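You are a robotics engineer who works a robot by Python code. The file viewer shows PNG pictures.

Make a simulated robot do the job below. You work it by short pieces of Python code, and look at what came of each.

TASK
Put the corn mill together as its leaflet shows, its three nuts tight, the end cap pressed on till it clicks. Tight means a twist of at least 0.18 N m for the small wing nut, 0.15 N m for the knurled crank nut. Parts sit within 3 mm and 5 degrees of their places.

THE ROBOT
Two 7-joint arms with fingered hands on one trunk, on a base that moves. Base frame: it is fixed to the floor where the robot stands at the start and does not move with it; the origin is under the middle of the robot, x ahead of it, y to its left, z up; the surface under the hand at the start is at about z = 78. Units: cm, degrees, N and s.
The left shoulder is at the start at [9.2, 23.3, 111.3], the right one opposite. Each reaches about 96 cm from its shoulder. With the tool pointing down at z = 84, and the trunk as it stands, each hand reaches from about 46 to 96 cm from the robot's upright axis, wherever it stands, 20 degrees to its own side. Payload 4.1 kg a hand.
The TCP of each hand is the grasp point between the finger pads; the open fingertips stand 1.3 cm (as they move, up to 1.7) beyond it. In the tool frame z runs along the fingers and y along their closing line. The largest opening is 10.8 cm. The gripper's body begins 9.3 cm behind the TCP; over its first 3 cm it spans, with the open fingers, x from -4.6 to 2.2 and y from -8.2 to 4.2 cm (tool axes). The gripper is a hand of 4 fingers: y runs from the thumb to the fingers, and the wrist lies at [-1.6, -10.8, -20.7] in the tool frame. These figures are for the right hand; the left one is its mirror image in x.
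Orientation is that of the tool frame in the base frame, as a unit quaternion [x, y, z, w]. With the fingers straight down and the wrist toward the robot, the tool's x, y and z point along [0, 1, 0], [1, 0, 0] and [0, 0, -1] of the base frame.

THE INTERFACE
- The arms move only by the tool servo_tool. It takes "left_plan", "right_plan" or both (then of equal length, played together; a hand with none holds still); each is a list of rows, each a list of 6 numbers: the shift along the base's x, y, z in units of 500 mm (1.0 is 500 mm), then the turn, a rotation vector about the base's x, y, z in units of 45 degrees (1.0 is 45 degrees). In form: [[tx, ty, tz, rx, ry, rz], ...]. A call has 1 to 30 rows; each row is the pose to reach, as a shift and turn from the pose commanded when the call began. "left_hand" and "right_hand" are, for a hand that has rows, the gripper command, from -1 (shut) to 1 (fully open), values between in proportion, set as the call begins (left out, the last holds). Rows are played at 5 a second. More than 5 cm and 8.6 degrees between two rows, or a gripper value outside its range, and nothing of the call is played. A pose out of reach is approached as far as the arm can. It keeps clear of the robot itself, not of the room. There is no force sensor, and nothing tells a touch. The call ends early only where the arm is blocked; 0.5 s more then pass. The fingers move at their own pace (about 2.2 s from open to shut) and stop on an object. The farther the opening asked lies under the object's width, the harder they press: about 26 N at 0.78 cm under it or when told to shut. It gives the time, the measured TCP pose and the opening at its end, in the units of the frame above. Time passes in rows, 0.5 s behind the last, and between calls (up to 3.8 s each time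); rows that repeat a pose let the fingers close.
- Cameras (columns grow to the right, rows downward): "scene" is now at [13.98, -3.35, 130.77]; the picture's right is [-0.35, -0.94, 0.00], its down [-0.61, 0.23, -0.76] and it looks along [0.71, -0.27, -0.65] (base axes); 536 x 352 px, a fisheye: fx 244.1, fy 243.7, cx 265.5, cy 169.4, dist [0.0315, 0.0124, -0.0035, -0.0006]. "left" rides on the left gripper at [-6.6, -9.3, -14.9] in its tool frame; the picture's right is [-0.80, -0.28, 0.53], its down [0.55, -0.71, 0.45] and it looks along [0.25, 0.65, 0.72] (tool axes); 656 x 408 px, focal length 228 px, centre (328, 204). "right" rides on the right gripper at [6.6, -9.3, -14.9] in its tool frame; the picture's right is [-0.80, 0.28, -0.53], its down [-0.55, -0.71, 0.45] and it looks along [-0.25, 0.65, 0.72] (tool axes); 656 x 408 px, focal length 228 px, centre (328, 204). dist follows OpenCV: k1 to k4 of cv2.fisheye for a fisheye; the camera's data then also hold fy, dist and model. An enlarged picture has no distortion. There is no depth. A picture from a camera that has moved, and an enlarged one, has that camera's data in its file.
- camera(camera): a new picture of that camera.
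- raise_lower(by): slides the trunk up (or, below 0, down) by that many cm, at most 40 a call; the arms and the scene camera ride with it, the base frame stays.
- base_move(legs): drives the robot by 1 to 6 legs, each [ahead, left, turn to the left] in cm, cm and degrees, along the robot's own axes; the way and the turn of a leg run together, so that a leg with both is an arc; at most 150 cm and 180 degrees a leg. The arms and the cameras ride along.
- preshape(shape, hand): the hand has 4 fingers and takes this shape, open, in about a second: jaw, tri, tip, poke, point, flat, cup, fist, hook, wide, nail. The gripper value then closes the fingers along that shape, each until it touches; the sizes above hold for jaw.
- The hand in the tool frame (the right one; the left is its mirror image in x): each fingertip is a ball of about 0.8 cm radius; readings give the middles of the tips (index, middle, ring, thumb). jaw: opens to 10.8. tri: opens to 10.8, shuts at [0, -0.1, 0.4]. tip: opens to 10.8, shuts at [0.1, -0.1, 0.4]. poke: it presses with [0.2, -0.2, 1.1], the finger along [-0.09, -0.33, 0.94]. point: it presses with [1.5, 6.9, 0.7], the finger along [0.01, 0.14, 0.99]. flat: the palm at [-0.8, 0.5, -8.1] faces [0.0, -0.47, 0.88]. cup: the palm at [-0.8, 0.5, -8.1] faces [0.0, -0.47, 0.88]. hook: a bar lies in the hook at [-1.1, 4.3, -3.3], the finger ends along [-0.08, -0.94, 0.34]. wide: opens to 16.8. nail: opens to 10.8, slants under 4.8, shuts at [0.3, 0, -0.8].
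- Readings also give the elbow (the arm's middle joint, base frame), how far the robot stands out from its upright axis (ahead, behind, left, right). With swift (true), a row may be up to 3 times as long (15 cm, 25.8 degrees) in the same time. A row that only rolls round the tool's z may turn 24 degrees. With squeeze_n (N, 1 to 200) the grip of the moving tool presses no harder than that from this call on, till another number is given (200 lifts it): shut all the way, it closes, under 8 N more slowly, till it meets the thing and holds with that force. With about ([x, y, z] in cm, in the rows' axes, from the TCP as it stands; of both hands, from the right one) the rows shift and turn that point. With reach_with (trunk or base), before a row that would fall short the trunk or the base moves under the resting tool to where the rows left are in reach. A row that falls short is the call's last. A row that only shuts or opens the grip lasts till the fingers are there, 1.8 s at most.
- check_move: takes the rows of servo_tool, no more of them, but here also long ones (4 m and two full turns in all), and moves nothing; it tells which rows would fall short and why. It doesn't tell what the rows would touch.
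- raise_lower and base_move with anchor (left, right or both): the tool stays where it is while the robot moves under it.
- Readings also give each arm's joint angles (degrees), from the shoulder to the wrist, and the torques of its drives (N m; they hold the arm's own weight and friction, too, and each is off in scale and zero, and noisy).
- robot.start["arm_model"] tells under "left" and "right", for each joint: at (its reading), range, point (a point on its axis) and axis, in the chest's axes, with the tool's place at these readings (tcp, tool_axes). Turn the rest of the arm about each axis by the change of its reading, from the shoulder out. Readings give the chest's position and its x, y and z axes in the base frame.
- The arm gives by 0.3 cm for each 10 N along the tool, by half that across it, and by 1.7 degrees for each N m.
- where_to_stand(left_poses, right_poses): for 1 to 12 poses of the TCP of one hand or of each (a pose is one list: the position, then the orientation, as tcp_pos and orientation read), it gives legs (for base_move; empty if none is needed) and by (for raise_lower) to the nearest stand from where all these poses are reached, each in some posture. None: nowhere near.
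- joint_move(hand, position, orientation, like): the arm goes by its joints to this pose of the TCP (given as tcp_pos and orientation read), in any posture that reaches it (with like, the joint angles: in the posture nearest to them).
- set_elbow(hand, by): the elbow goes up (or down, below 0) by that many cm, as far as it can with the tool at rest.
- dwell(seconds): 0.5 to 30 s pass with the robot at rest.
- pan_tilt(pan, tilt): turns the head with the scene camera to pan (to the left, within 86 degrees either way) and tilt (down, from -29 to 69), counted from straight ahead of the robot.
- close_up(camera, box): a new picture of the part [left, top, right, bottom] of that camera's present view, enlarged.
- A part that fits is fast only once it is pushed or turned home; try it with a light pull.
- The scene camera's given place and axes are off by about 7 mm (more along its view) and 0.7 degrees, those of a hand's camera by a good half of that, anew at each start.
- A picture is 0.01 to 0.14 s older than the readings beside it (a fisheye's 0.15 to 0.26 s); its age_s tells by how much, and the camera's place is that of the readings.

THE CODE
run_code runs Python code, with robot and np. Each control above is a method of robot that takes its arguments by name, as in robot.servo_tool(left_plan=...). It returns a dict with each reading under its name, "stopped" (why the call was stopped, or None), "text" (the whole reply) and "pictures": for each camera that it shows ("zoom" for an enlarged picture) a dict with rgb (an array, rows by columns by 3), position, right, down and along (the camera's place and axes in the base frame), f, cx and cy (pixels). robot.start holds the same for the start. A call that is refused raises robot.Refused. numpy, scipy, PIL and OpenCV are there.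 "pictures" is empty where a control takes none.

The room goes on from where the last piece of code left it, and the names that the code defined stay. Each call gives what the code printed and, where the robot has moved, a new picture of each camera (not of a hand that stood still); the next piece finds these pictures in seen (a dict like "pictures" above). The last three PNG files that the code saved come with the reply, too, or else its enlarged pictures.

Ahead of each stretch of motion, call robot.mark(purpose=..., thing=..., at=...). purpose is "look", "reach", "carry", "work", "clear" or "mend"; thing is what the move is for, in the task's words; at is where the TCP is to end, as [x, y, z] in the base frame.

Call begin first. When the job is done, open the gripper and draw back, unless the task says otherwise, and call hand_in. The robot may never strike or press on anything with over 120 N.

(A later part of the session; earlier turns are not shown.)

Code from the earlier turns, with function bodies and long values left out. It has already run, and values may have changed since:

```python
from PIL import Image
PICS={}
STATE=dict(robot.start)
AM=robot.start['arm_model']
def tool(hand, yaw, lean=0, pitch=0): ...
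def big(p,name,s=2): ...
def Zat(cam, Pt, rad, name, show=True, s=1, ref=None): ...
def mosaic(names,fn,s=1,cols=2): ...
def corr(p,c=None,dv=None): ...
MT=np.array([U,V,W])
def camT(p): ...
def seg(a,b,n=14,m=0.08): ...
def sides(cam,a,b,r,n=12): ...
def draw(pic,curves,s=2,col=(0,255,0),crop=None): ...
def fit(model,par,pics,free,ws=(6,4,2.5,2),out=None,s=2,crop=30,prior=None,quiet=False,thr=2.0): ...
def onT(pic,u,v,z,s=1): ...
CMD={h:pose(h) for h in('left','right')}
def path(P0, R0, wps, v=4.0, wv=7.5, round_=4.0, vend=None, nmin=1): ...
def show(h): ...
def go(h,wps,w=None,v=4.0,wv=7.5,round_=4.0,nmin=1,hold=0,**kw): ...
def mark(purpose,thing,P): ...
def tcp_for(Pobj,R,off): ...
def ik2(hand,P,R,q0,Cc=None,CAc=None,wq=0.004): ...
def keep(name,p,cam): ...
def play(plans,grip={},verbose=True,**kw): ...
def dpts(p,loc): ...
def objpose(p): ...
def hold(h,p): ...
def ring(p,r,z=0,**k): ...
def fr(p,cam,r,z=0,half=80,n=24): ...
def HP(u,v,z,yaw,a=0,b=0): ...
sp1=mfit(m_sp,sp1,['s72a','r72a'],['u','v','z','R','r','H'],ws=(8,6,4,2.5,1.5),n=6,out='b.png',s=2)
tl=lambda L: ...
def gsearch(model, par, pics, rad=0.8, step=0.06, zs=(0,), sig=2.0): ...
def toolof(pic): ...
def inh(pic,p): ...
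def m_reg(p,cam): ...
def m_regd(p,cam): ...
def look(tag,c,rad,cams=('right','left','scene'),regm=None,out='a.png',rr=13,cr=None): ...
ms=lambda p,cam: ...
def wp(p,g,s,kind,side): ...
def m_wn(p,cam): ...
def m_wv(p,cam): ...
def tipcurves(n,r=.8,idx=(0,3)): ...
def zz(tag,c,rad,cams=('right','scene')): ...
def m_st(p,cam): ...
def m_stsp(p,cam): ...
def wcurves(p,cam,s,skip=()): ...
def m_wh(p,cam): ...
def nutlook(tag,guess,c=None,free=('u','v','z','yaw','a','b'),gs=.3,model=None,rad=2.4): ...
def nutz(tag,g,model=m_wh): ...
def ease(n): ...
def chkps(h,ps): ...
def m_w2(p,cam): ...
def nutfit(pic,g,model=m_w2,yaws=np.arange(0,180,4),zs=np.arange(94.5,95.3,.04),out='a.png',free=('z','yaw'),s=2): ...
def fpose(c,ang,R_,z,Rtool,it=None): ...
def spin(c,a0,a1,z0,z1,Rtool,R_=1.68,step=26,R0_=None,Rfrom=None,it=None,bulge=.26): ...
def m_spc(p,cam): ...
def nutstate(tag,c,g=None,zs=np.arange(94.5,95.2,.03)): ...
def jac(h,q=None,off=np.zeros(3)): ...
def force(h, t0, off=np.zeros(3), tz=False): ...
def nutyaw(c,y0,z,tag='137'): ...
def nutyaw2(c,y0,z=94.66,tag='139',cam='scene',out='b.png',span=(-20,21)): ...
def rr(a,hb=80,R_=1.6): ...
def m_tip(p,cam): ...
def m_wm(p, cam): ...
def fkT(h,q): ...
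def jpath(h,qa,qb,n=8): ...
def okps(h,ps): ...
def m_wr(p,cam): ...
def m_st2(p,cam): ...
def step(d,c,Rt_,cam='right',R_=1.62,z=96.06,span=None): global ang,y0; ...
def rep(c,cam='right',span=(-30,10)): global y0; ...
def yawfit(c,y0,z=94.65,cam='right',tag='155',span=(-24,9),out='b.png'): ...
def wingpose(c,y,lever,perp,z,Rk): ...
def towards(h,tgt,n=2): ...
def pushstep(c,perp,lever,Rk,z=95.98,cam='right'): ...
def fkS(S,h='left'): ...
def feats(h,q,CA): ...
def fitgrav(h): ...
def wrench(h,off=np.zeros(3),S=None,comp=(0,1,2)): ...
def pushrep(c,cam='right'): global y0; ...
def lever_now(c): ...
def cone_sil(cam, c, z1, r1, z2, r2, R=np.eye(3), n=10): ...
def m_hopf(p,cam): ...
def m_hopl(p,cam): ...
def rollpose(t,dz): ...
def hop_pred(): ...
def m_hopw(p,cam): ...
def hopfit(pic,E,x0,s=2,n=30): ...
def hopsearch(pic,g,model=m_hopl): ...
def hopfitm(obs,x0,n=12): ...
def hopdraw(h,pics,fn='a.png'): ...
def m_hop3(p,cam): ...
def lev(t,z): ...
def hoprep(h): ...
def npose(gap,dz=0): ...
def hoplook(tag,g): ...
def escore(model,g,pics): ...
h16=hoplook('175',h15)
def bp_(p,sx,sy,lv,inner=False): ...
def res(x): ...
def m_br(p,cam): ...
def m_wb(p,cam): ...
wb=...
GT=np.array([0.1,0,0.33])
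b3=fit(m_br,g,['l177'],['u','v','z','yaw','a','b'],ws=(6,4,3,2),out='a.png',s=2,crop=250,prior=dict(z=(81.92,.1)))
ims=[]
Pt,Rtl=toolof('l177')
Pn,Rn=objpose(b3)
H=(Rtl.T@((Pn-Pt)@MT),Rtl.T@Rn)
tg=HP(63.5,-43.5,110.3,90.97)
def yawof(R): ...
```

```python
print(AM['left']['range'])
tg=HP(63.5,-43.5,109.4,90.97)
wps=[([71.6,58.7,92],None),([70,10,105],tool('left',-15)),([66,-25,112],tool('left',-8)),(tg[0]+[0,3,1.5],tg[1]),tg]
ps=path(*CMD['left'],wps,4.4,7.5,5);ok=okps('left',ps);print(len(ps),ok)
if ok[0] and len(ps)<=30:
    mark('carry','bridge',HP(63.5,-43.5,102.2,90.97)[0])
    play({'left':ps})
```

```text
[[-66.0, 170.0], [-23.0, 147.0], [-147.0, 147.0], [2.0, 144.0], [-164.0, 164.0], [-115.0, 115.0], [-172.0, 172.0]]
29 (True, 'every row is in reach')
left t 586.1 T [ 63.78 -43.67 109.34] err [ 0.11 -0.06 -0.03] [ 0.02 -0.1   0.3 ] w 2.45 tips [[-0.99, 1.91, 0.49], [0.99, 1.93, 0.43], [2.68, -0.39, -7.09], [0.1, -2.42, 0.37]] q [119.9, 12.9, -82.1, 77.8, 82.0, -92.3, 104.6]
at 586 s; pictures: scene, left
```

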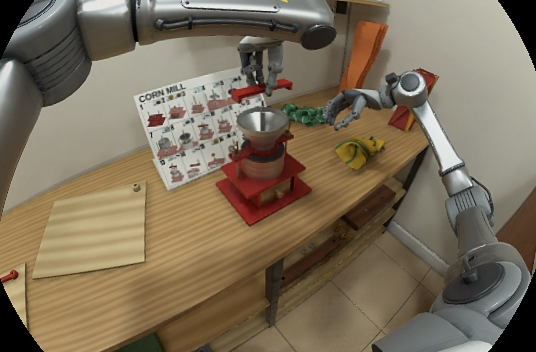

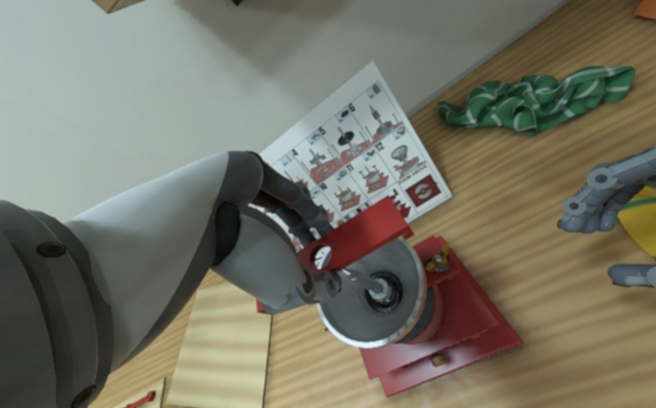

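```python
nm=look('180',[63.5,-43.5,106],8.5,out=None)
print(h16); print(sp1)
g=dict(b3,u=63.6,v=-43.55,z=109.37,yaw=90.97,a=0,b=0,ends=(1,-1),hole=0,f=.55);g['ref']=dict(g)
bb=gsearch(m_br,g,['r180','s180'],.5,zs=(-.2,0,.2));bb=fit(m_br,bb,['r180','s180'],['u','v','z','yaw','a','b'],prior={'b':(0,1),'a':(0,2)})
hh=fit(m_hop3,h16,['r180','s180','l180'],['u','v','z'])
ims=[draw(n,m_br(bb,camT(corr(n)))+m_hop3(hh,camT(corr(n))),1) for n in nm]
mosaic(ims,'a.png',cols=2)
```

```text
r180 [ 0.04 -0.04  0.01 -0.06  0.07 -0.02] l180 [-0.02 -0.02 -0.02 -0.02 -0.01 -0.  ] s180 [-0.33 -0.25 -0.11 -0.25  0.18 -0.  ] 
{'u': 63.64282612121264, 'v': -43.54446156883229, 'z': 101.31739097127104, 'R': 6.199042402019936, 'r': 5.814461293712265, 'hb': 1.201705635062493, 'hi': 1.2078675523914248, 'rn': 2.8089320182273876, 'H': 7.48, 'hn': 5.972723339516609, 'ri': 2.546077534471028, 'a': 0.289604269691376, 'b': -0.6604604924141441, 'yaw': 0, 'ref': {'u': np.float64(63.51), 'v': np.float64(-43.45), 'z': np.float64(101.3), 'R': 6.199042402019936, 'r': 5.814461293712265, 'hb': 1.201705635062493, 'hi': 1.2078675523914248, 'rn': 2.8089320182273876, 'H': 7.48, 'hn': 5.972723339516609, 'ri': 2.546077534471028, 'a': np.float64(-0.0), 'b': np.float64(0.0), 'yaw': 0}}
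{'u': 71.06559674120332, 'v': 3.175208158165801, 'z': 79.39963270662926, 'R': 1.0002022654724412, 'r': 0.344761839674483, 'H': 0.8011749747681111}
{'u': 63.58, 'v': -43.52, 'z': 109.46, 'yaw': 90.57, 'a': 0.68, 'b': 0.36} med px 0.26
{'u': 63.61, 'v': -43.52, 'z': 101.3} med px 0.44
at 586 s; pictures: a.png
```

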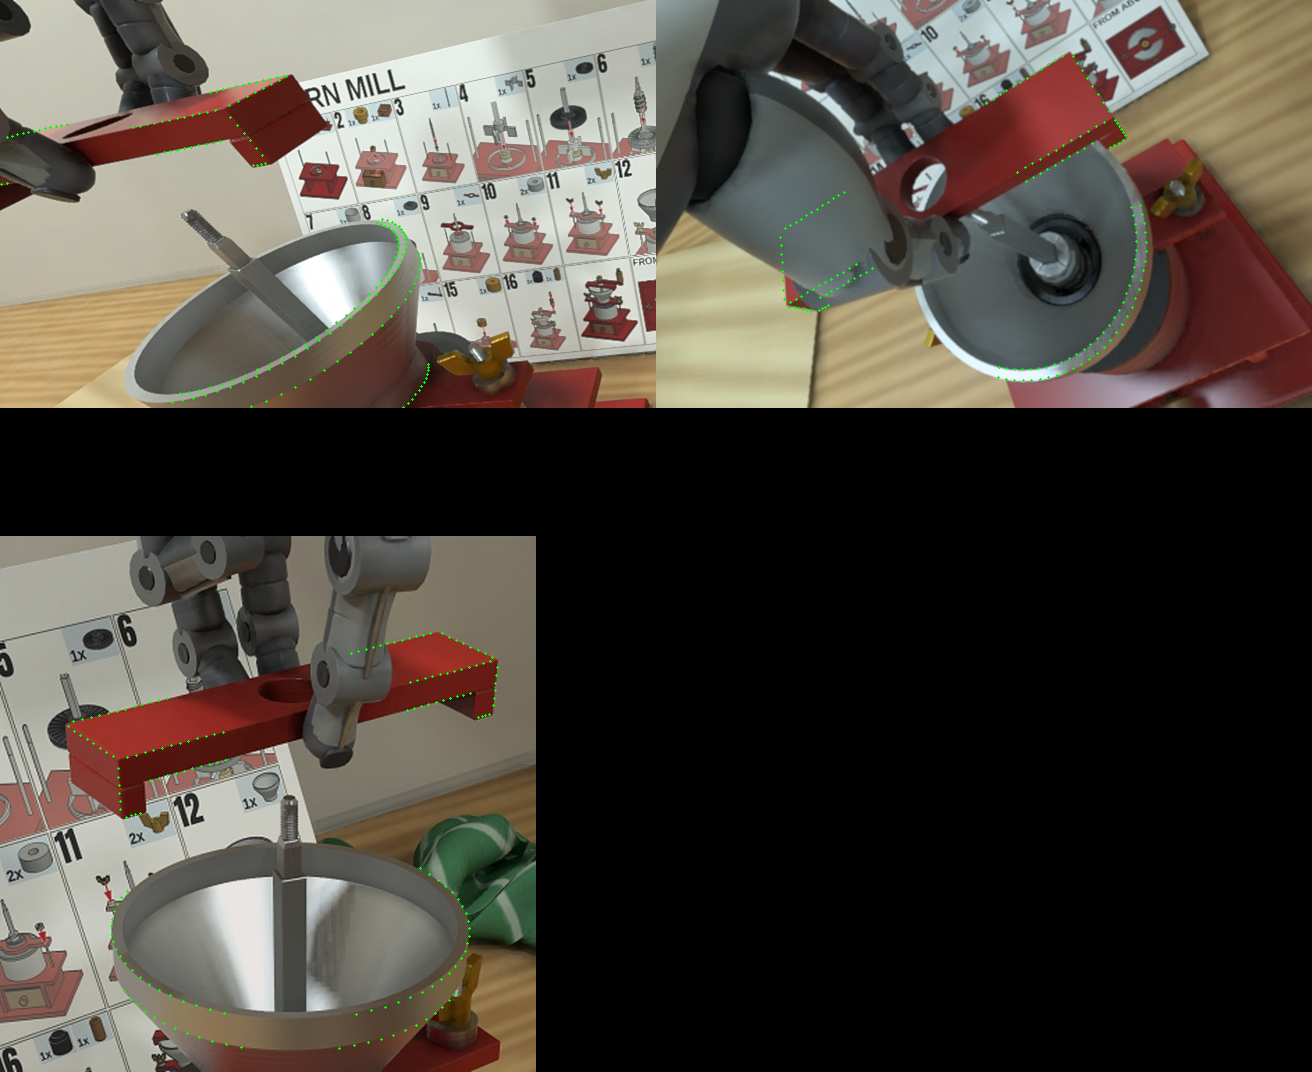

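```python
Zat('right',[63.5,-43.5,104.8],2.4,'r180t',False);Zat('scene',[63.5,-43.5,104.8],3.5,'s180t',False)
t0=gsearch(m_tip,dict(u=63.5,v=-43.5,z=106.05,a=0,b=0),['r180t','s180t'],.4,zs=(-.1,0,.1));t0=fit(m_tip,t0,['r180t','s180t'],['u','v','z'],ws=(3,2,1.5))
if np.hypot(t0['u']-63.58,t0['v']+43.52)<0.35:
    H=hold('left',bb)
    go('left',[HP(63.57,-43.52,103.5,90.97)],v=1.2)
    nm=look('181',[63.5,-43.5,102],8.5,out=None)
    g=dict(bb,u=63.57,v=-43.52,z=103.5,yaw=90.97,a=0,b=0);g['ref']=dict(g)
    bb=gsearch(m_br,g,['r181','s181'],.4,zs=(-.2,0,.2));bb=fit(m_br,bb,['r181','s181'],['u','v','z','yaw','a','b'],prior={'b':(0,1),'a':(0,2)})
    hh=fit(m_hop3,hh,['r181','s181','l181'],['u','v','z'])
    mosaic([draw(n,m_br(bb,camT(corr(n)))+m_hop3(hh,camT(corr(n))),1) for n in nm],'a.png',cols=2)
```

```text
{'u': 63.43, 'v': -43.66, 'z': 105.95} med px 0.34
left t 588.0 T [ 63.55 -43.59 103.4 ] err [-0.12  0.03 -0.01] [-0.01  0.04 -0.21] w 2.45 tips [[-0.99, 1.91, 0.49], [0.99, 1.93, 0.43], [2.68, -0.39, -7.09], [0.1, -2.42, 0.37]] q [115.3, 12.5, -85.1, 83.2, 77.8, -89.5, 110.8]
r181 [ 0.02 -0.02  0.   -0.04  0.1   0.01] l181 [-0.01 -0.01 -0.04 -0.13  0.04  0.07] s181 [-0.2  -0.07 -0.07 -0.1   0.03  0.01] 
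{'u': 63.48, 'v': -43.55, 'z': 103.51, 'yaw': 90.38, 'a': 0.14, 'b': 0.28} med px 0.55
{'u': 63.6, 'v': -43.51, 'z': 101.3} med px 0.26
at 588 s; pictures: scene, left, a.png
```

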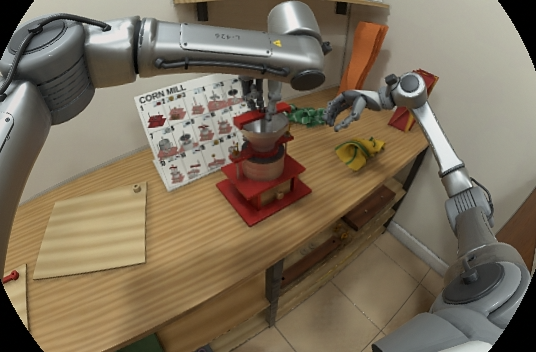

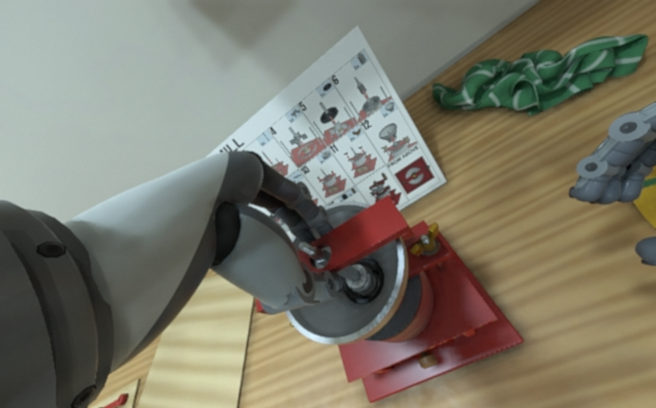

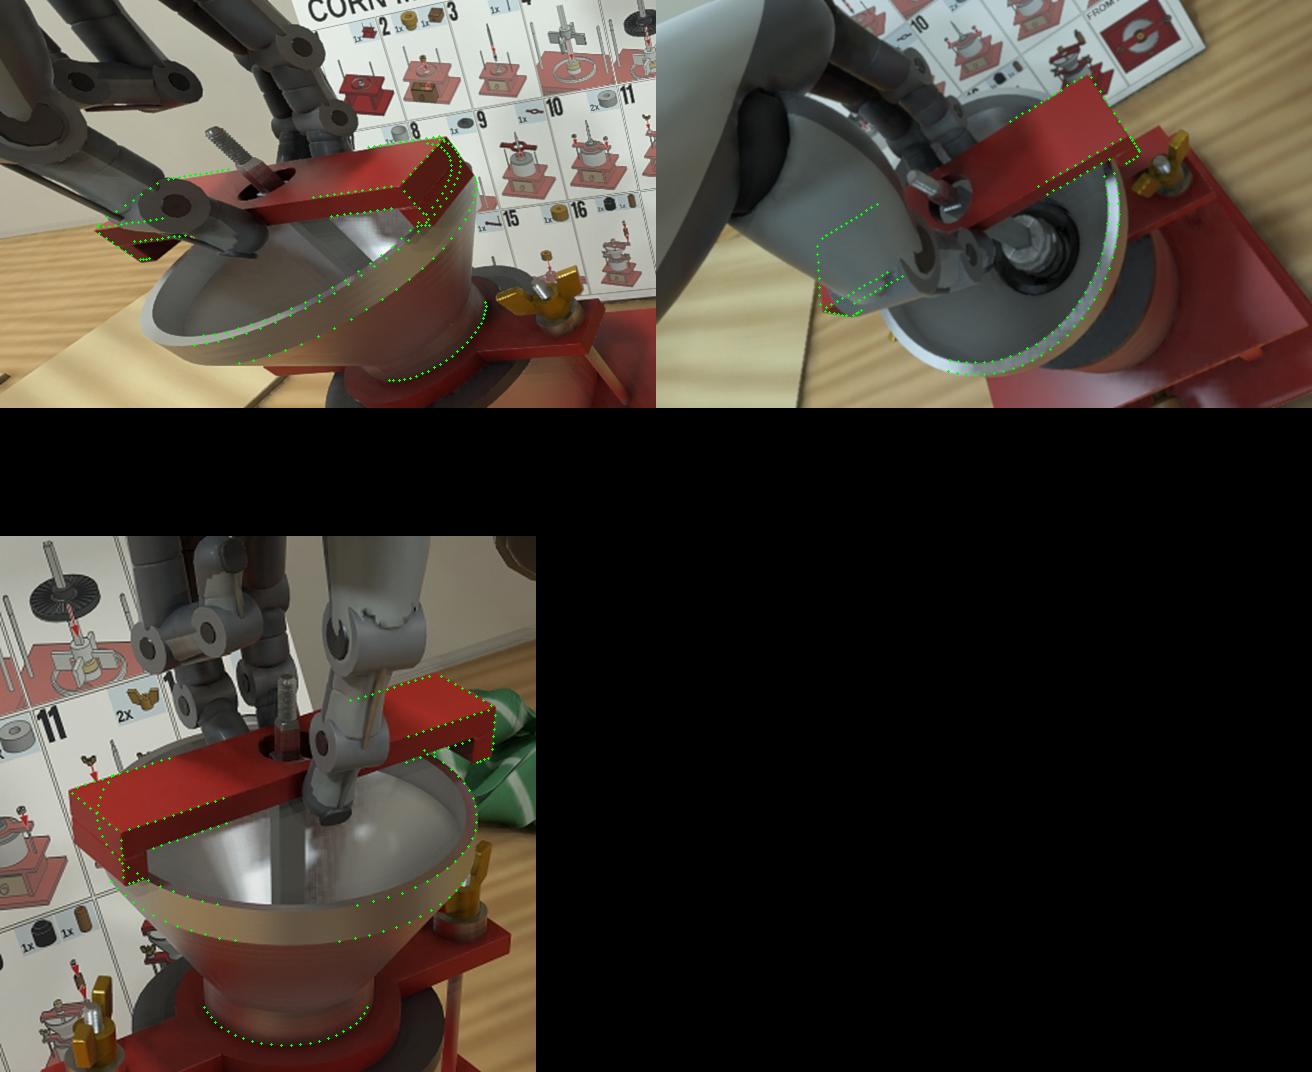

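```python
H=hold('left',bb)
go('left',[HP(63.49,-43.55,102.15,90.97)],v=0.45,hold=1)
print(wrench('left',None) if False else '')
nm=look('182',[63.5,-43.5,101.5],8.5,out=None)
g=dict(bb,u=63.5,v=-43.55,z=102.2,yaw=90.97,a=0,b=0);g['ref']=dict(g)
bb=gsearch(m_br,g,['r182','s182'],.4,zs=(-.2,0,.2));bb=fit(m_br,bb,['r182','s182'],['u','v','z','yaw','a','b'],prior={'b':(0,1),'a':(0,2)})
hh=fit(m_hop3,hh,['r182','s182','l182'],['u','v','z'])
mosaic([draw(n,m_br(bb,camT(corr(n)))+m_hop3(hh,camT(corr(n))),1) for n in nm],'a.png',cols=2)
```

```text
left t 589.7 T [ 63.73 -43.72 102.07] err [ 0.04 -0.1   0.02] [ 0.03 -0.02 -0.22] w 2.45 tips [[-0.99, 1.91, 0.49], [0.99, 1.93, 0.43], [2.68, -0.39, -7.09], [0.1, -2.42, 0.37]] q [114.3, 12.1, -85.8, 84.0, 76.6, -89.2, 112.5]

r182 [ 0.02 -0.03 -0.02 -0.02  0.13 -0.01] l182 [-0.02 -0.04 -0.05 -0.02  0.02  0.02] s182 [-0.18 -0.03 -0.16 -0.04  0.03  0.04] 
{'u': 63.5, 'v': -43.55, 'z': 102.14, 'yaw': 90.84, 'a': -0.05, 'b': -0.11} med px 0.24
{'u': 63.57, 'v': -43.53, 'z': 101.31} med px 0.26
at 590 s; pictures: scene, left, a.png
```

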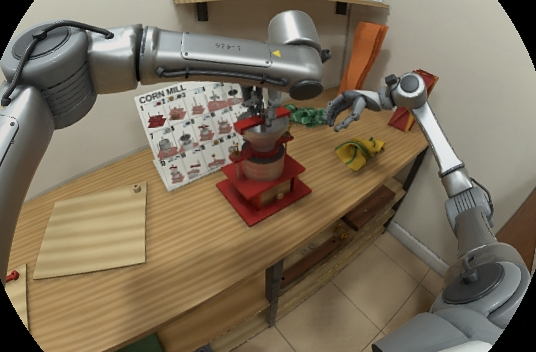

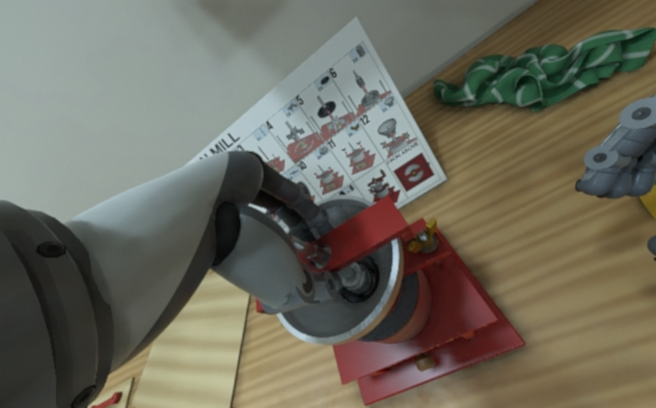

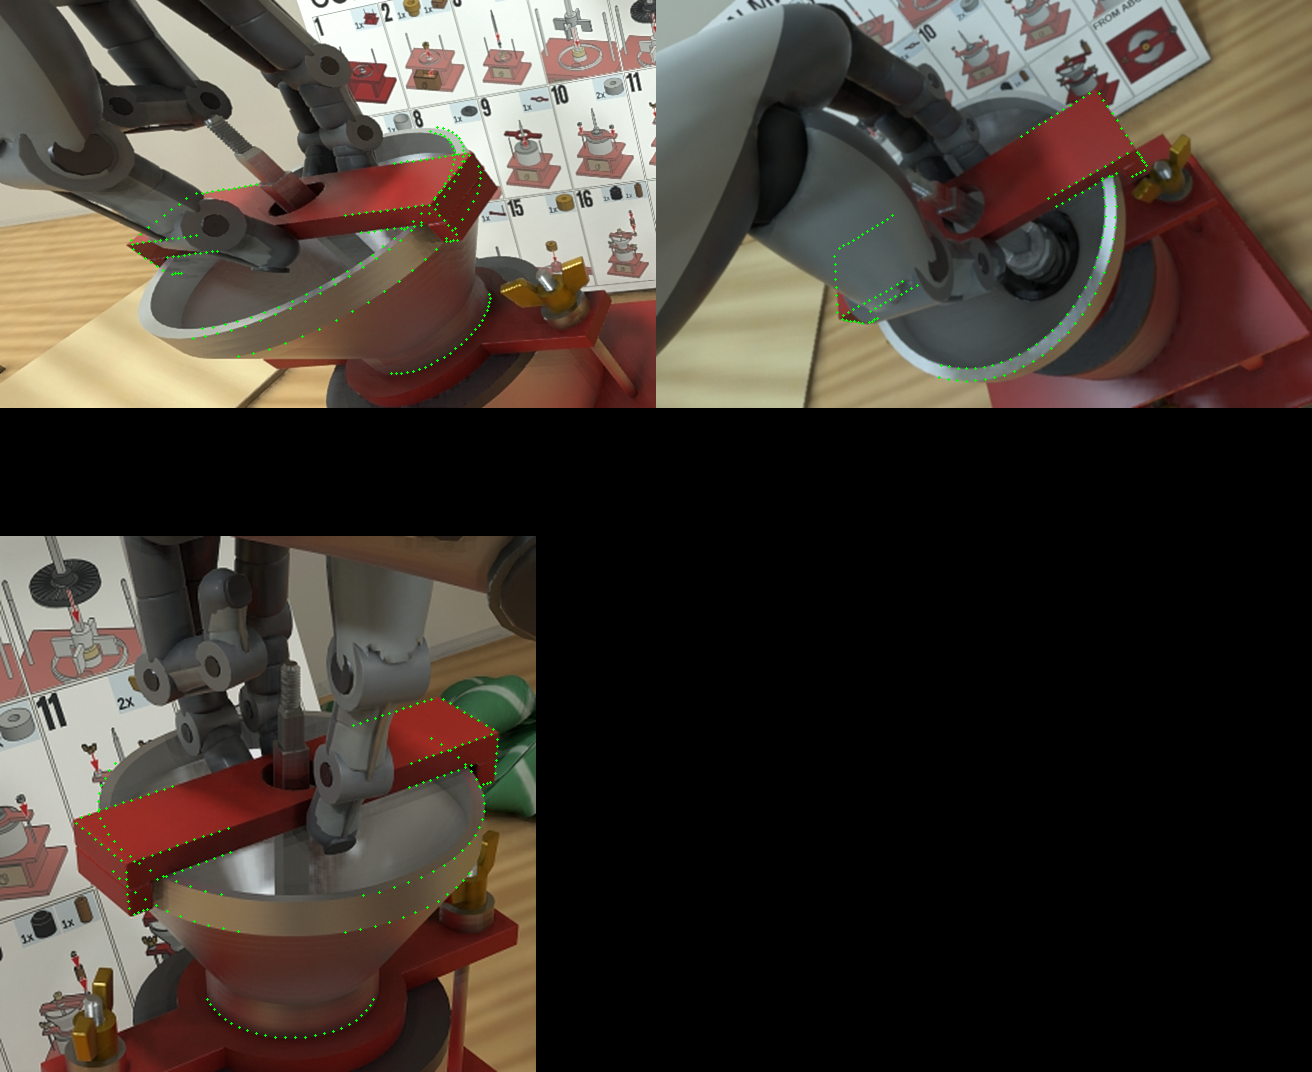

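```python
bridge=dict(bb)
mosaic([Image.fromarray(PICS[n]['rgb']) for n in ['l176c','l176h','l176p','l176k','l176n','l176w']],'a.png',cols=2)
mosaic([Image.fromarray(PICS[n]['rgb']) for n in ['l160a','l177h','l177p','L176']],'b.png',cols=2)
for n in ['l176c','l177h','l160a']: print(n,camT(corr(n)))
print([k for k in PICS if k[0] in 'lL'][-60:])
```

```text
l176c [62.02 51.31 97.47]
l177h [61.98 51.18 96.67]
l160a [ 43.22  55.63 103.78]
['l106m', 'l106', 'l107', 'l108', 'l109', 'l110', 'l112', 'l113', 'l114', 'l115m', 'l115', 'l116m', 'l116', 'l119', 'l120', 'l121', 'l121b', 'l122', 'l123', 'l124', 'l144', 'l145', 'l146', 'l160', 'L160', 'l160a', 'l160b', 'l160c', 'l161', 'l162', 'l163', 'l164', 'l165', 'l166', 'l167', 'l168', 'l169', 'l170', 'l171', 'l172', 'l176', 'L176', 'l176c', 'l176k', 'l176n', 'l176w', 'l176h', 'l176p', 'l177', 'l177h', 'l177p', 'l177k', 'l177n', 'l177w', 'l180m', 'l180', 'l181m', 'l181', 'l182m', 'l182']
at 590 s; pictures: a.png, b.png
```

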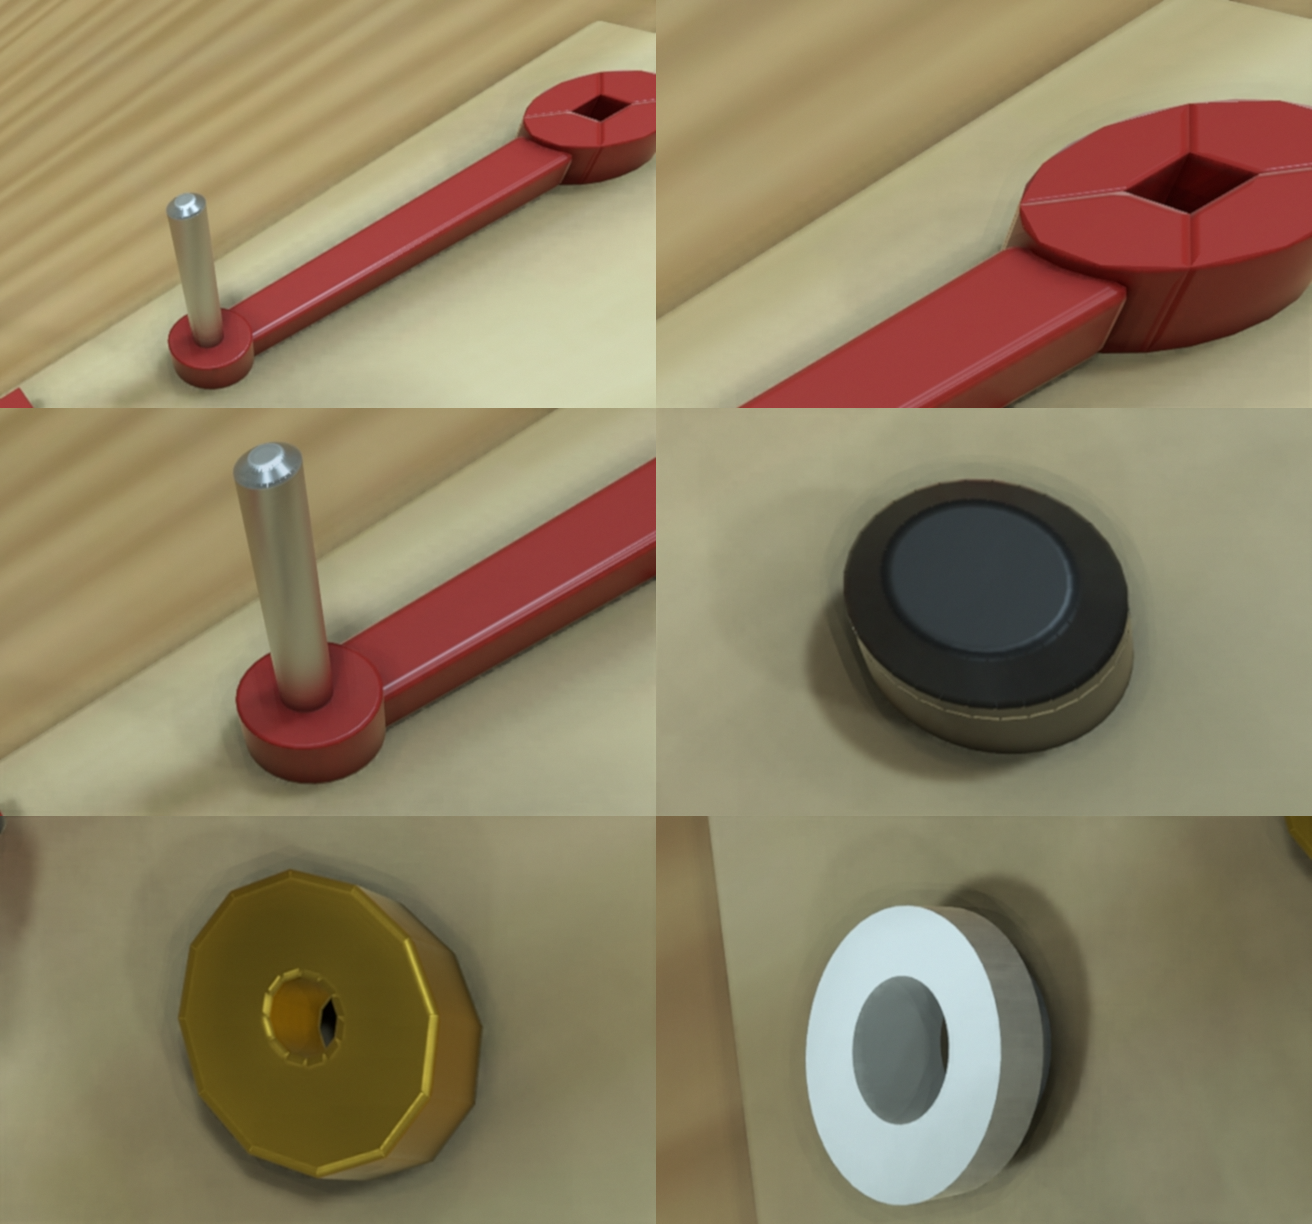

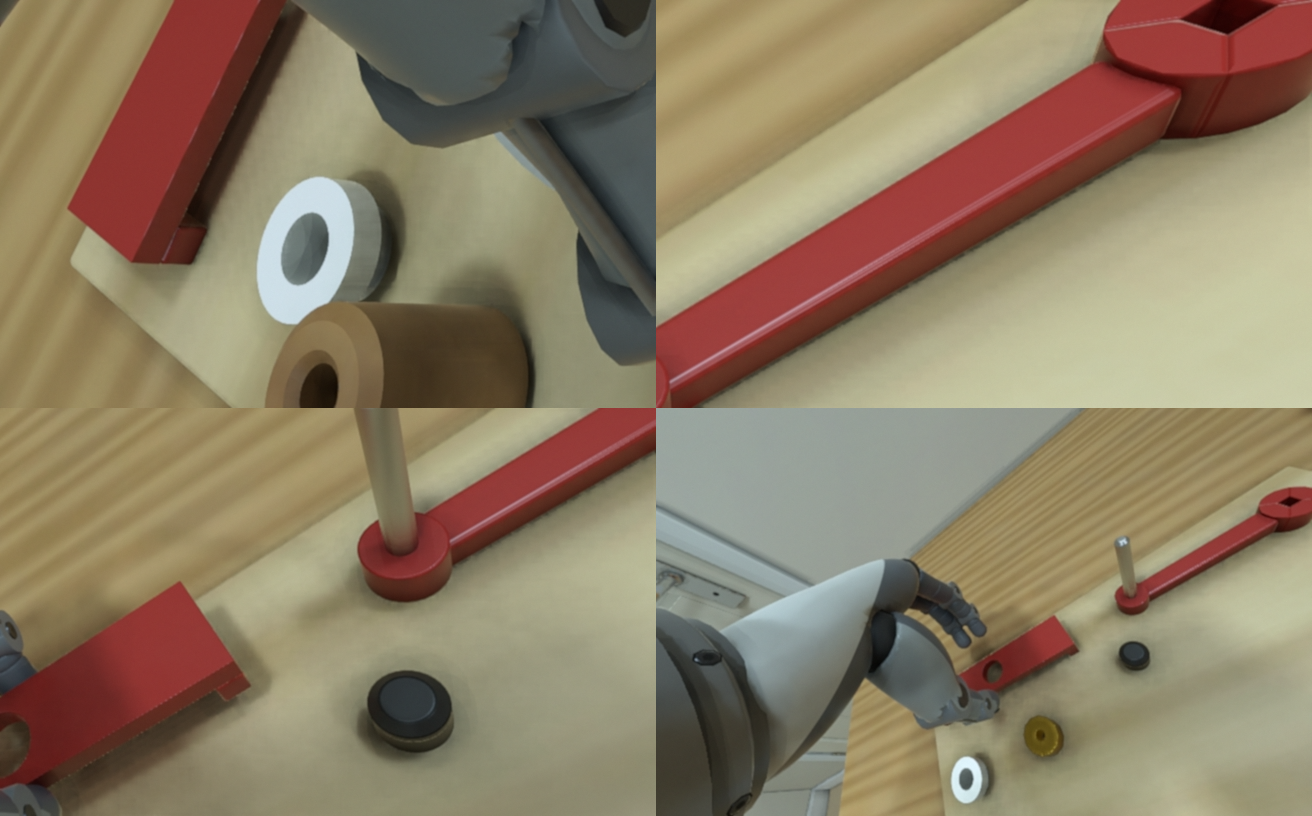

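```python
BZ=78.58
# bush, two directions
w1=fit(m_wb,dict(wb,rs=1.0),['l176w','l177w','l160a'],['u','v','z','R','r','hf','rs'],ws=(5,3,2))
ims=[draw(n,m_wb(w1,camT(corr(n)))+[ring(w1,w1['r'],-w1['z']+BZ,n=30)],1) for n in ['l176w','l160a']]
# nut
def poly(p,r,z=0,n=12,k=4):
    a=np.radians(np.arange(n+1)*360/n);K=dpts(p,np.stack([r*np.cos(a),r*np.sin(a),z+0*a],1));return [seg(K[i],K[i+1],k,.2) for i in range(n)]
def m_kn(p,cam):
    q0=p.get('ref',p);cs=poly(p,p['R']);lo=poly(p,p['R'],-p['Hh']);lo0=poly(q0,q0['R'],-q0['Hh']);c=np.array([q0['u'],q0['v'],q0['z']-q0['Hh']])
    for s,s0 in zip(lo,lo0):
        m=s0.mean(0);n=(m-c)/np.linalg.norm(m-c);d=cam-m;d=d/np.linalg.norm(d)
        if n@d>0.12: cs.append(s)
    return cs+([ring(p,p['r'],n=20)] if p.get('hole',1) else [])
print('nut',onT('l176n',303,202,79.9),onT('l176n',290,54,79.9),onT('l176n',320,358,79.9),onT('l176n',438,202,79.9),onT('l176n',180,202,79.9),onT('l176n',482,210,BZ))
print('cap',onT('l176k',324,168,79.7),onT('l176k',188,180,79.4),onT('l176k',473,200,79.4),onT('l176k',360,344,BZ))
print('crank pin base',onT('l176p',307,292,79.7),'hub',onT('l176h',537,183,79.9),[onT('l176h',*x,79.9) for x in [(472,193),(535,153),(603,173),(535,213)]])
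print('handle',onT('l160a',318,385,83.5))
mosaic(ims,'a.png',cols=2)
```

```text
{'u': 64.91, 'v': 63.54, 'z': 80.54, 'R': 1.4, 'r': 0.69, 'hf': 0.89, 'rs': 0.95} med px 0.21
nut [65.52 57.1  79.9 ] [66.74 56.66 79.9 ] [64.32 57.5  79.9 ] [65.07 55.88 79.9 ] [65.96 58.3  79.9 ] [65.09 55.86 78.58]
cap [67.81 48.69 79.7 ] [68.29 49.48 79.4 ] [67.23 48.   79.4 ] [66.9  49.15 78.58]
crank pin base [71.53 46.26 79.7 ] hub [71.64 35.71 79.9 ] [array([71.95, 36.07, 79.9 ]), array([71.99, 35.38, 79.9 ]), array([71.33, 35.36, 79.9 ]), array([71.32, 36.05, 79.9 ])]
handle [60.44 64.11 83.5 ]
at 590 s; pictures: a.png
```

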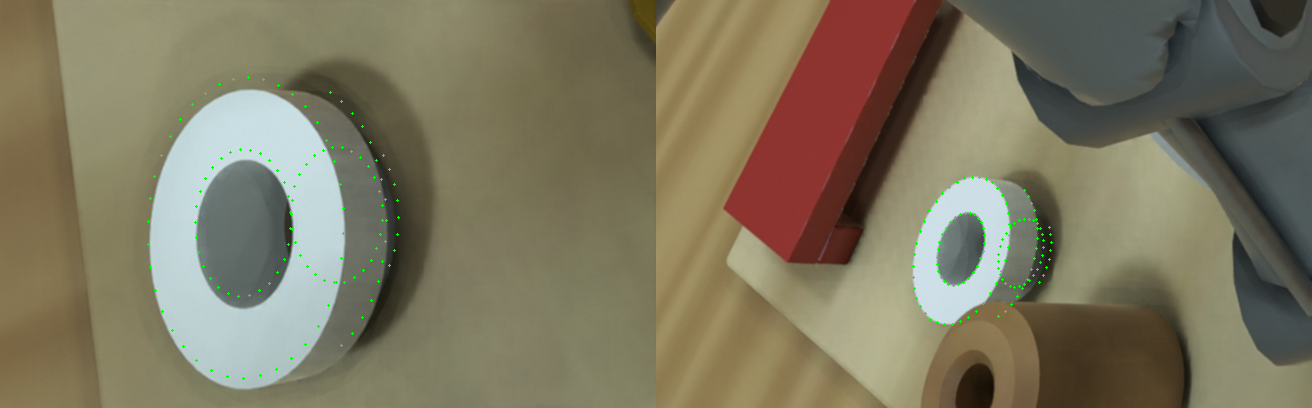

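```python
def m_hd(p,cam):
    a=dpts(p,[[0,0,-p['ch']]])[0];b=dpts(p,[[0,0,-p['Hh']+p['ch']]])[0]
    cs=[ring(p,p['R'],-p['ch'],n=30),ring(p,p['r'],-p['ci'],n=16),ring(p,p['R']-p['cr'],0,n=26)]+sides(cam,a,b,p['R'],10)
    if p.get('bot',1): cs.append(fr(p,cam,p['R'],-p['Hh']+p['ch'],70,16))
    return cs
print(onT('l160a',530,372,BZ+.2))
best=[]
for z in np.arange(82.4,85,.2):
    c=onT('l160a',323,385,z);g=dict(u=c[0],v=c[1],z=z,R=1.45,r=.45,ci=.2,ch=.25,cr=.3,Hh=z-BZ)
    best.append((escore(m_hd,g,['l160a']),g))
g=max(best,key=lambda t:t[0])[1];print(g)
def m_hd0(p,cam): return m_hd(dict(p,Hh=p['z']-BZ),cam)
hd=fit(m_hd0,g,['l160a'],['u','v','z','R','r','ch','cr'],ws=(12,8,5,3,2));hd['Hh']=hd['z']-BZ
ims=[draw('l160a',m_hd(hd,camT(corr('l160a'))),1),draw('L160',m_hd(hd,camT(corr('L160'))),3,crop=80)]
kn=dict(u=65.52,v=57.1,z=79.9,R=1.29,r=.33,Hh=1.3,yaw=-20);kn['ref']=dict(kn)
m_kn0=lambda p,cam: m_kn(dict(p,Hh=p['z']-BZ),cam)
kn=fit(m_kn0,kn,['l176n'],['u','v','z','R','r','yaw'],ws=(8,5,3,2));kn['Hh']=kn['z']-BZ
ims.append(draw('l176n',m_kn(kn,camT(corr('l176n'))),1))
def m_cap(p,cam): return [ring(p,p['r'],0,n=24),ring(p,p['R'],-p['ch'],n=36),fr(p,cam,p['R'],-p['Hh'],70,16)]
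cp=dict(u=67.78,v=48.72,z=79.75,r=.6,R=.91,ch=.25,Hh=1.17)
cp=fit(lambda p,cam:m_cap(dict(p,Hh=p['z']-BZ),cam),cp,['l176k'],['u','v','z','R','r','ch'],ws=(10,6,4,2));cp['Hh']=cp['z']-BZ
ims.append(draw('l176k',m_cap(cp,camT(corr('l176k'))),1))
mosaic(ims,'a.png',cols=2)
```

```text
[59.27 63.47 78.78]
{'u': np.float64(60.40969408505506), 'v': np.float64(64.10363109450772), 'z': np.float64(83.40000000000002), 'R': 1.45, 'r': 0.45, 'ci': 0.2, 'ch': 0.25, 'cr': 0.3, 'Hh': np.float64(4.820000000000022)}
{'u': 60.44, 'v': 64.27, 'z': 83.27, 'R': 1.41, 'r': 0.69, 'ch': 0.0, 'cr': -0.0} med px 0.23
{'u': 65.51, 'v': 57.07, 'z': 80.0, 'R': 1.29, 'r': 0.34, 'yaw': -20.04} med px 0.29
{'u': 67.69, 'v': 48.76, 'z': 80.06, 'R': 0.9, 'r': 0.56, 'ch': 0.3} med px 0.22
at 590 s; pictures: a.png
```

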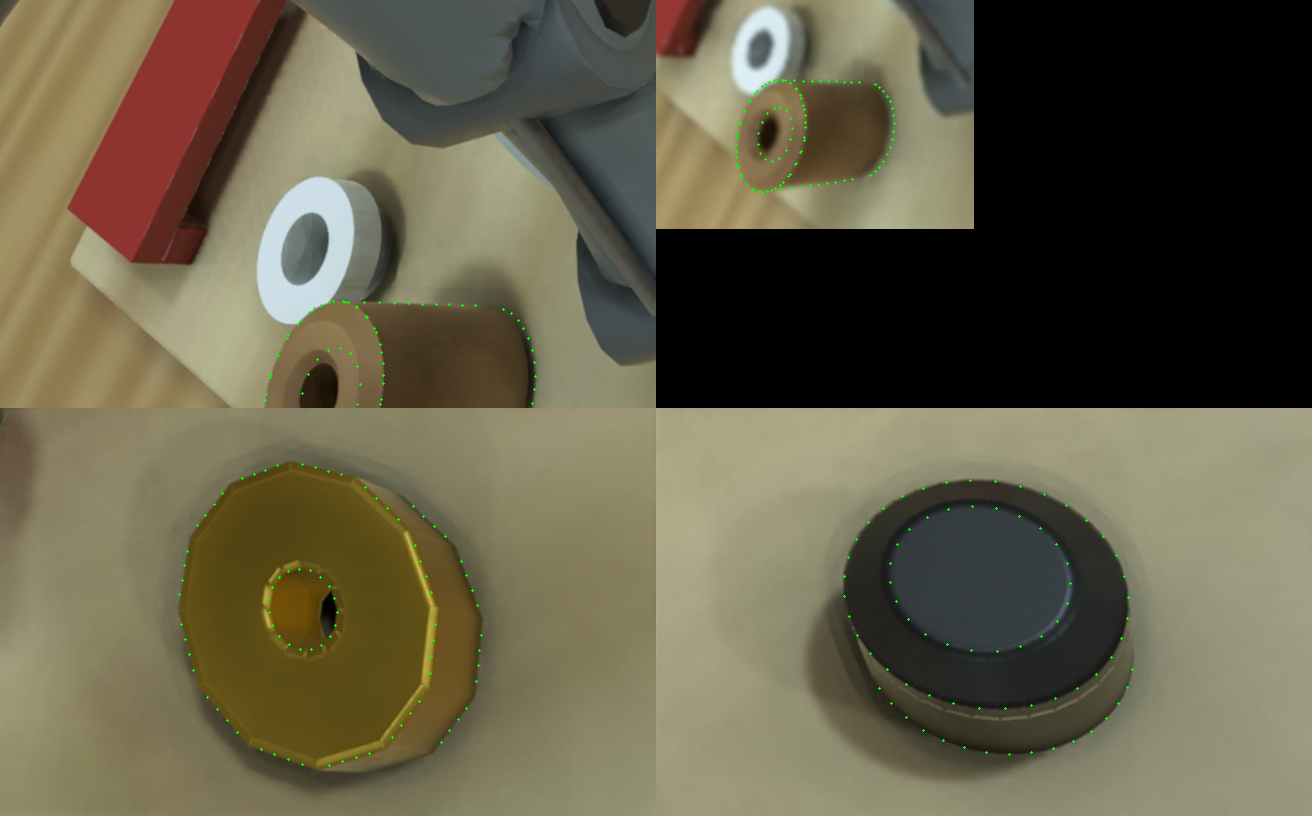

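```python
print(GT)
P0=CMD['left'][0]
def simq(h,ps,st=3):
    q=STATE[h+'_joint angles'];out=[]
    for i,(P,R) in enumerate(ps):
        q,e=ik2(h,P,R,q)
        if i%st==0 or i==len(ps)-1: print(P.round(1),q.round(0),round(e,2))
for y in (50,40,-50):
    Rg=tool('left',y);Pg=tcp_for(np.array([64.93,63.55,80.05]),Rg,GT) if False else np.array([64.93,63.55,80.05])-MT@(Rg@np.array(GT))
    wps=[(P0+[0,0,8],None),([66,-25,112],tool('left',-8)),([70,10,104],tool('left',-12 if y<0 else 0)),(Pg+[0,-2,10],Rg),(Pg,Rg)]
    ps=path(*CMD['left'],wps,4.6,7.5,4);print(y,len(ps),okps('left',ps[1::2]+[ps[-1]]))
    if y==50: simq('left',ps)
```

```text
[0.1  0.   0.33]
50 30 (True, 'every row is in reach')
[ 63.7 -43.6 103.8] [115.  12. -85.  82.  78. -90. 111.] 0.0
[ 64.5 -37.3 110.7] [118.  24. -81.  92.  81. -92. 105.] 0.0
[ 66.1 -24.1 111.6] [113.  45. -79. 112.  82. -90.  99.] 0.0
[ 67.6 -11.  108.8] [108.  63. -79. 127.  79. -88.  98.] 0.0
[ 69.1   2.1 105.8] [101.  82. -81. 136.  75. -82.  91.] 0.0
[ 69.5  15.1 102.7] [ 94. 100. -84. 138.  70. -75.  83.] 0.0
[68.2 28.1 99.2] [ 88. 114. -90. 137.  65. -69.  82.] 0.0
[67.  41.  95.8] [ 83. 123. -97. 129.  61. -60.  81.] 0.0
[65.7 54.  92.4] [  79.  125. -104.  115.   60.  -52.   81.] 0.0
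[65.  62.6 84.8] [  74.  119. -116.  101.   56.  -37.   89.] 0.0
[65.  63.5 80.4] [  72.  115. -122.   97.   49.  -30.   99.] 0.0
40 30 (True, 'every row is in reach')
-50 30 (True, 'every row is in reach')
at 590 s; pictures: scene
```

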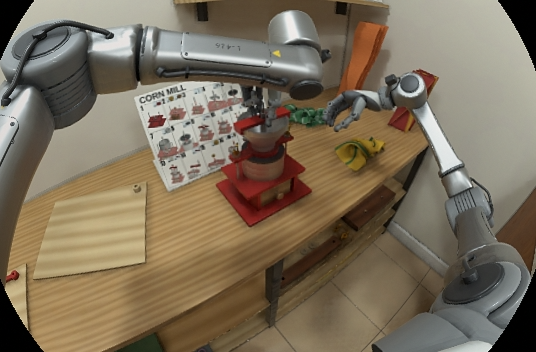

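```python
mark('clear','bridge',P0+[0,0,8])
play({'left':[CMD['left']]*2},{'left':4.8},verbose=False)
Rg=tool('left',50);Pg=tcp_for([64.93,63.55,80.05],Rg,GT)
wps=[(P0+[0,0,8.5],None),([66,-25,112],tool('left',-8)),([70,10,104],tool('left',0)),(Pg+[0,-2,11],Rg),(Pg+[0,0,3.5],Rg)]
ps=path(*CMD['left'],wps,4.6,7.5,3.5);ok=okps('left',ps);print(len(ps),ok)
assert ok[0]
mark('reach','white bush',Pg)
play({'left':ps})
Zat('left',[64.93,63.55,80.3],2.6,'l183',False)
w2=gsearch(m_wb,w1,['l183'],.5);w2=fit(m_wb,w2,['l183'],['u','v'],ws=(5,3,2))
print(inh('l183',w2),escore(m_wb,w2,['l183']))
for nm_,c,r in [('l183d',(60.44,64.27,81.5),4),('l183n',(65.5,57.1,79.5),2.3),('l183k',(67.7,48.76,79.5),2)]:
    try: Zat('left',c,r,nm_,False)
    except Exception as e: print(nm_,e)
nm=look('183b',[63.5,-43.5,101.5],8.5,cams=('right','scene'),out=None)
bb=fit(m_br,dict(bridge,hole=1,f=.95),nm,['u','v','z','yaw','a','b'],prior={'b':(0,1),'a':(0,2)})
mosaic([draw('l183',m_wb(w2,camT(corr('l183'))),1),Image.fromarray(PICS['l183d']['rgb'])]+[draw(n,m_br(bb,camT(corr(n))),1) for n in nm],'a.png',cols=2)
```

```text
29 (True, 'every row is in reach')
left t 598.2 T [65.16 63.37 83.99] err [ 0.15 -0.12  0.11] [-0.21  0.15  0.01] w 4.69 tips [[-1.06, 3.16, 0.49], [0.94, 3.18, 0.4], [2.68, -0.64, -6.04], [0.24, -3.17, 0.27]] q [70.8, 118.1, -114.4, 100.1, 55.7, -34.9, 90.3]
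{'u': 64.78, 'v': 63.51} med px 0.28
[ 0.28 -0.15  3.34] 27.201579792784727
r183b [ 0.02 -0.07  0.02 -0.02  0.11 -0.03] s183b [-0.16 -0.04 -0.11 -0.05  0.01 -0.03] 
{'u': 63.47, 'v': -43.49, 'z': 102.14, 'yaw': 90.59, 'a': 0.01, 'b': 0.1} med px 0.24
at 598 s; pictures: scene, left, a.png
```

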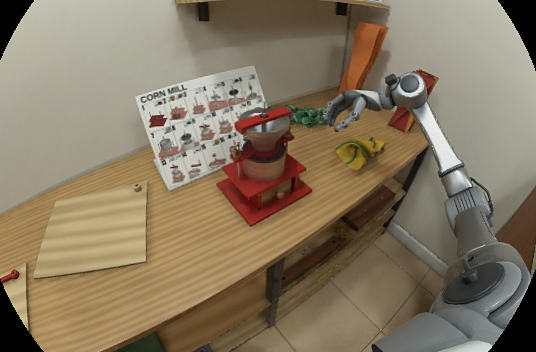

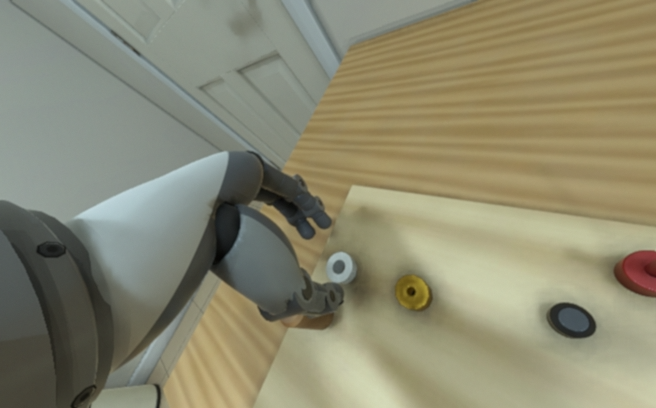

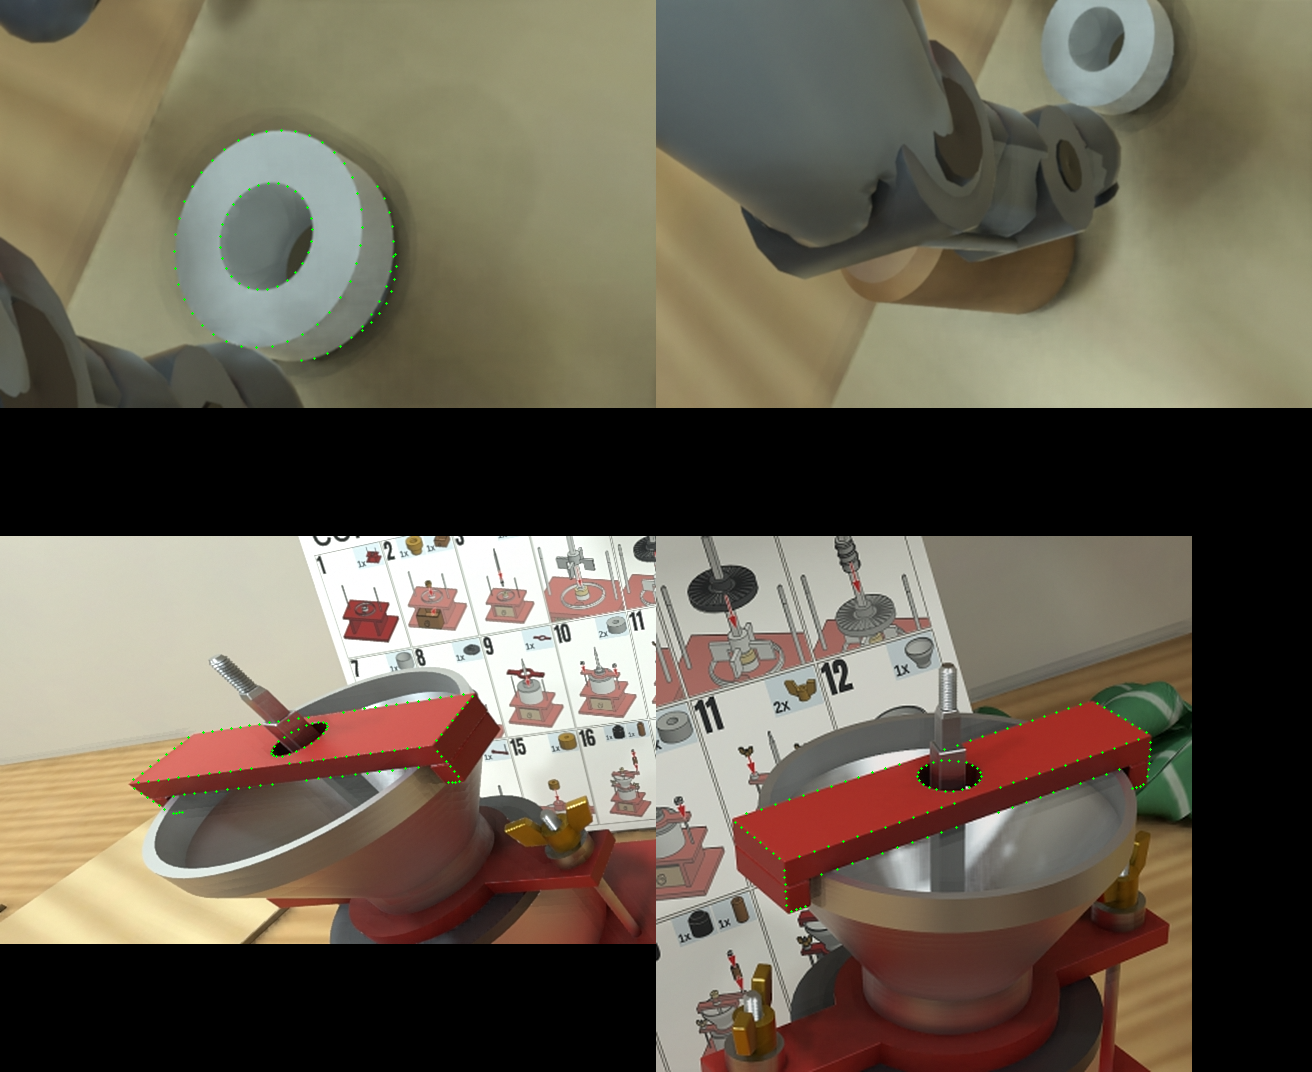

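```python
bridge=dict(bb)
w3=fit(m_wb,w2,['l183'],['u','v','z','hf','r'],ws=(3,2));print(inh('l183',w3))
w4=fit(m_wb,w2,['l183','l176w','l177w','l160a'],['u','v','z'],ws=(14,8,4,2.5))
k2=gsearch(m_kn,kn,['l183n'],.4);k2['ref']=dict(k2);k2=fit(m_kn,k2,['l183n'],['u','v','Hh','R','r','yaw'],ws=(6,4,2))
k3=fit(m_kn,k2,['l183n','l176n','l177n'],['u','v','z','Hh','R','r','yaw'],ws=(14,8,4,2))
c2=gsearch(m_cap,cp,['l183k'],.4);c2=fit(m_cap,c2,['l183k'],['u','v','Hh','R','r','ch'],ws=(6,4,2))
c3=fit(m_cap,c2,['l183k','l176k'],['u','v','z','Hh','R','r','ch'],ws=(14,8,4,2))
mosaic([draw('l183n',m_kn(k2,camT(corr('l183n'))),1),draw('l183k',m_cap(c2,camT(corr('l183k'))),1),draw('l183',m_wb(w3,camT(corr('l183')))+[ring(w3,w3['r'],-1.8,n=30)],1),draw('l183d',m_hd(hd,camT(corr('l183d'))),1)],'a.png',cols=2)
```

```text
{'u': 64.78, 'v': 63.58, 'z': 80.42, 'hf': 0.91, 'r': 0.7} med px 0.16
[ 0.32 -0.09  3.45]
{'u': 64.79, 'v': 63.49, 'z': 80.64} med px 0.74
{'u': 65.47, 'v': 56.98, 'Hh': 1.66, 'R': 1.26, 'r': 0.34, 'yaw': -19.25} med px 0.46
{'u': 65.44, 'v': 56.86, 'z': 80.62, 'Hh': 1.53, 'R': 1.23, 'r': 0.35, 'yaw': -19.4} med px 0.62
{'u': 67.65, 'v': 48.62, 'Hh': 1.47, 'R': 0.9, 'r': 0.57, 'ch': 0.28} med px 0.24
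{'u': 67.63, 'v': 48.63, 'z': 80.14, 'Hh': 1.47, 'R': 0.9, 'r': 0.56, 'ch': 0.27} med px 0.2
at 598 s; pictures: a.png
```

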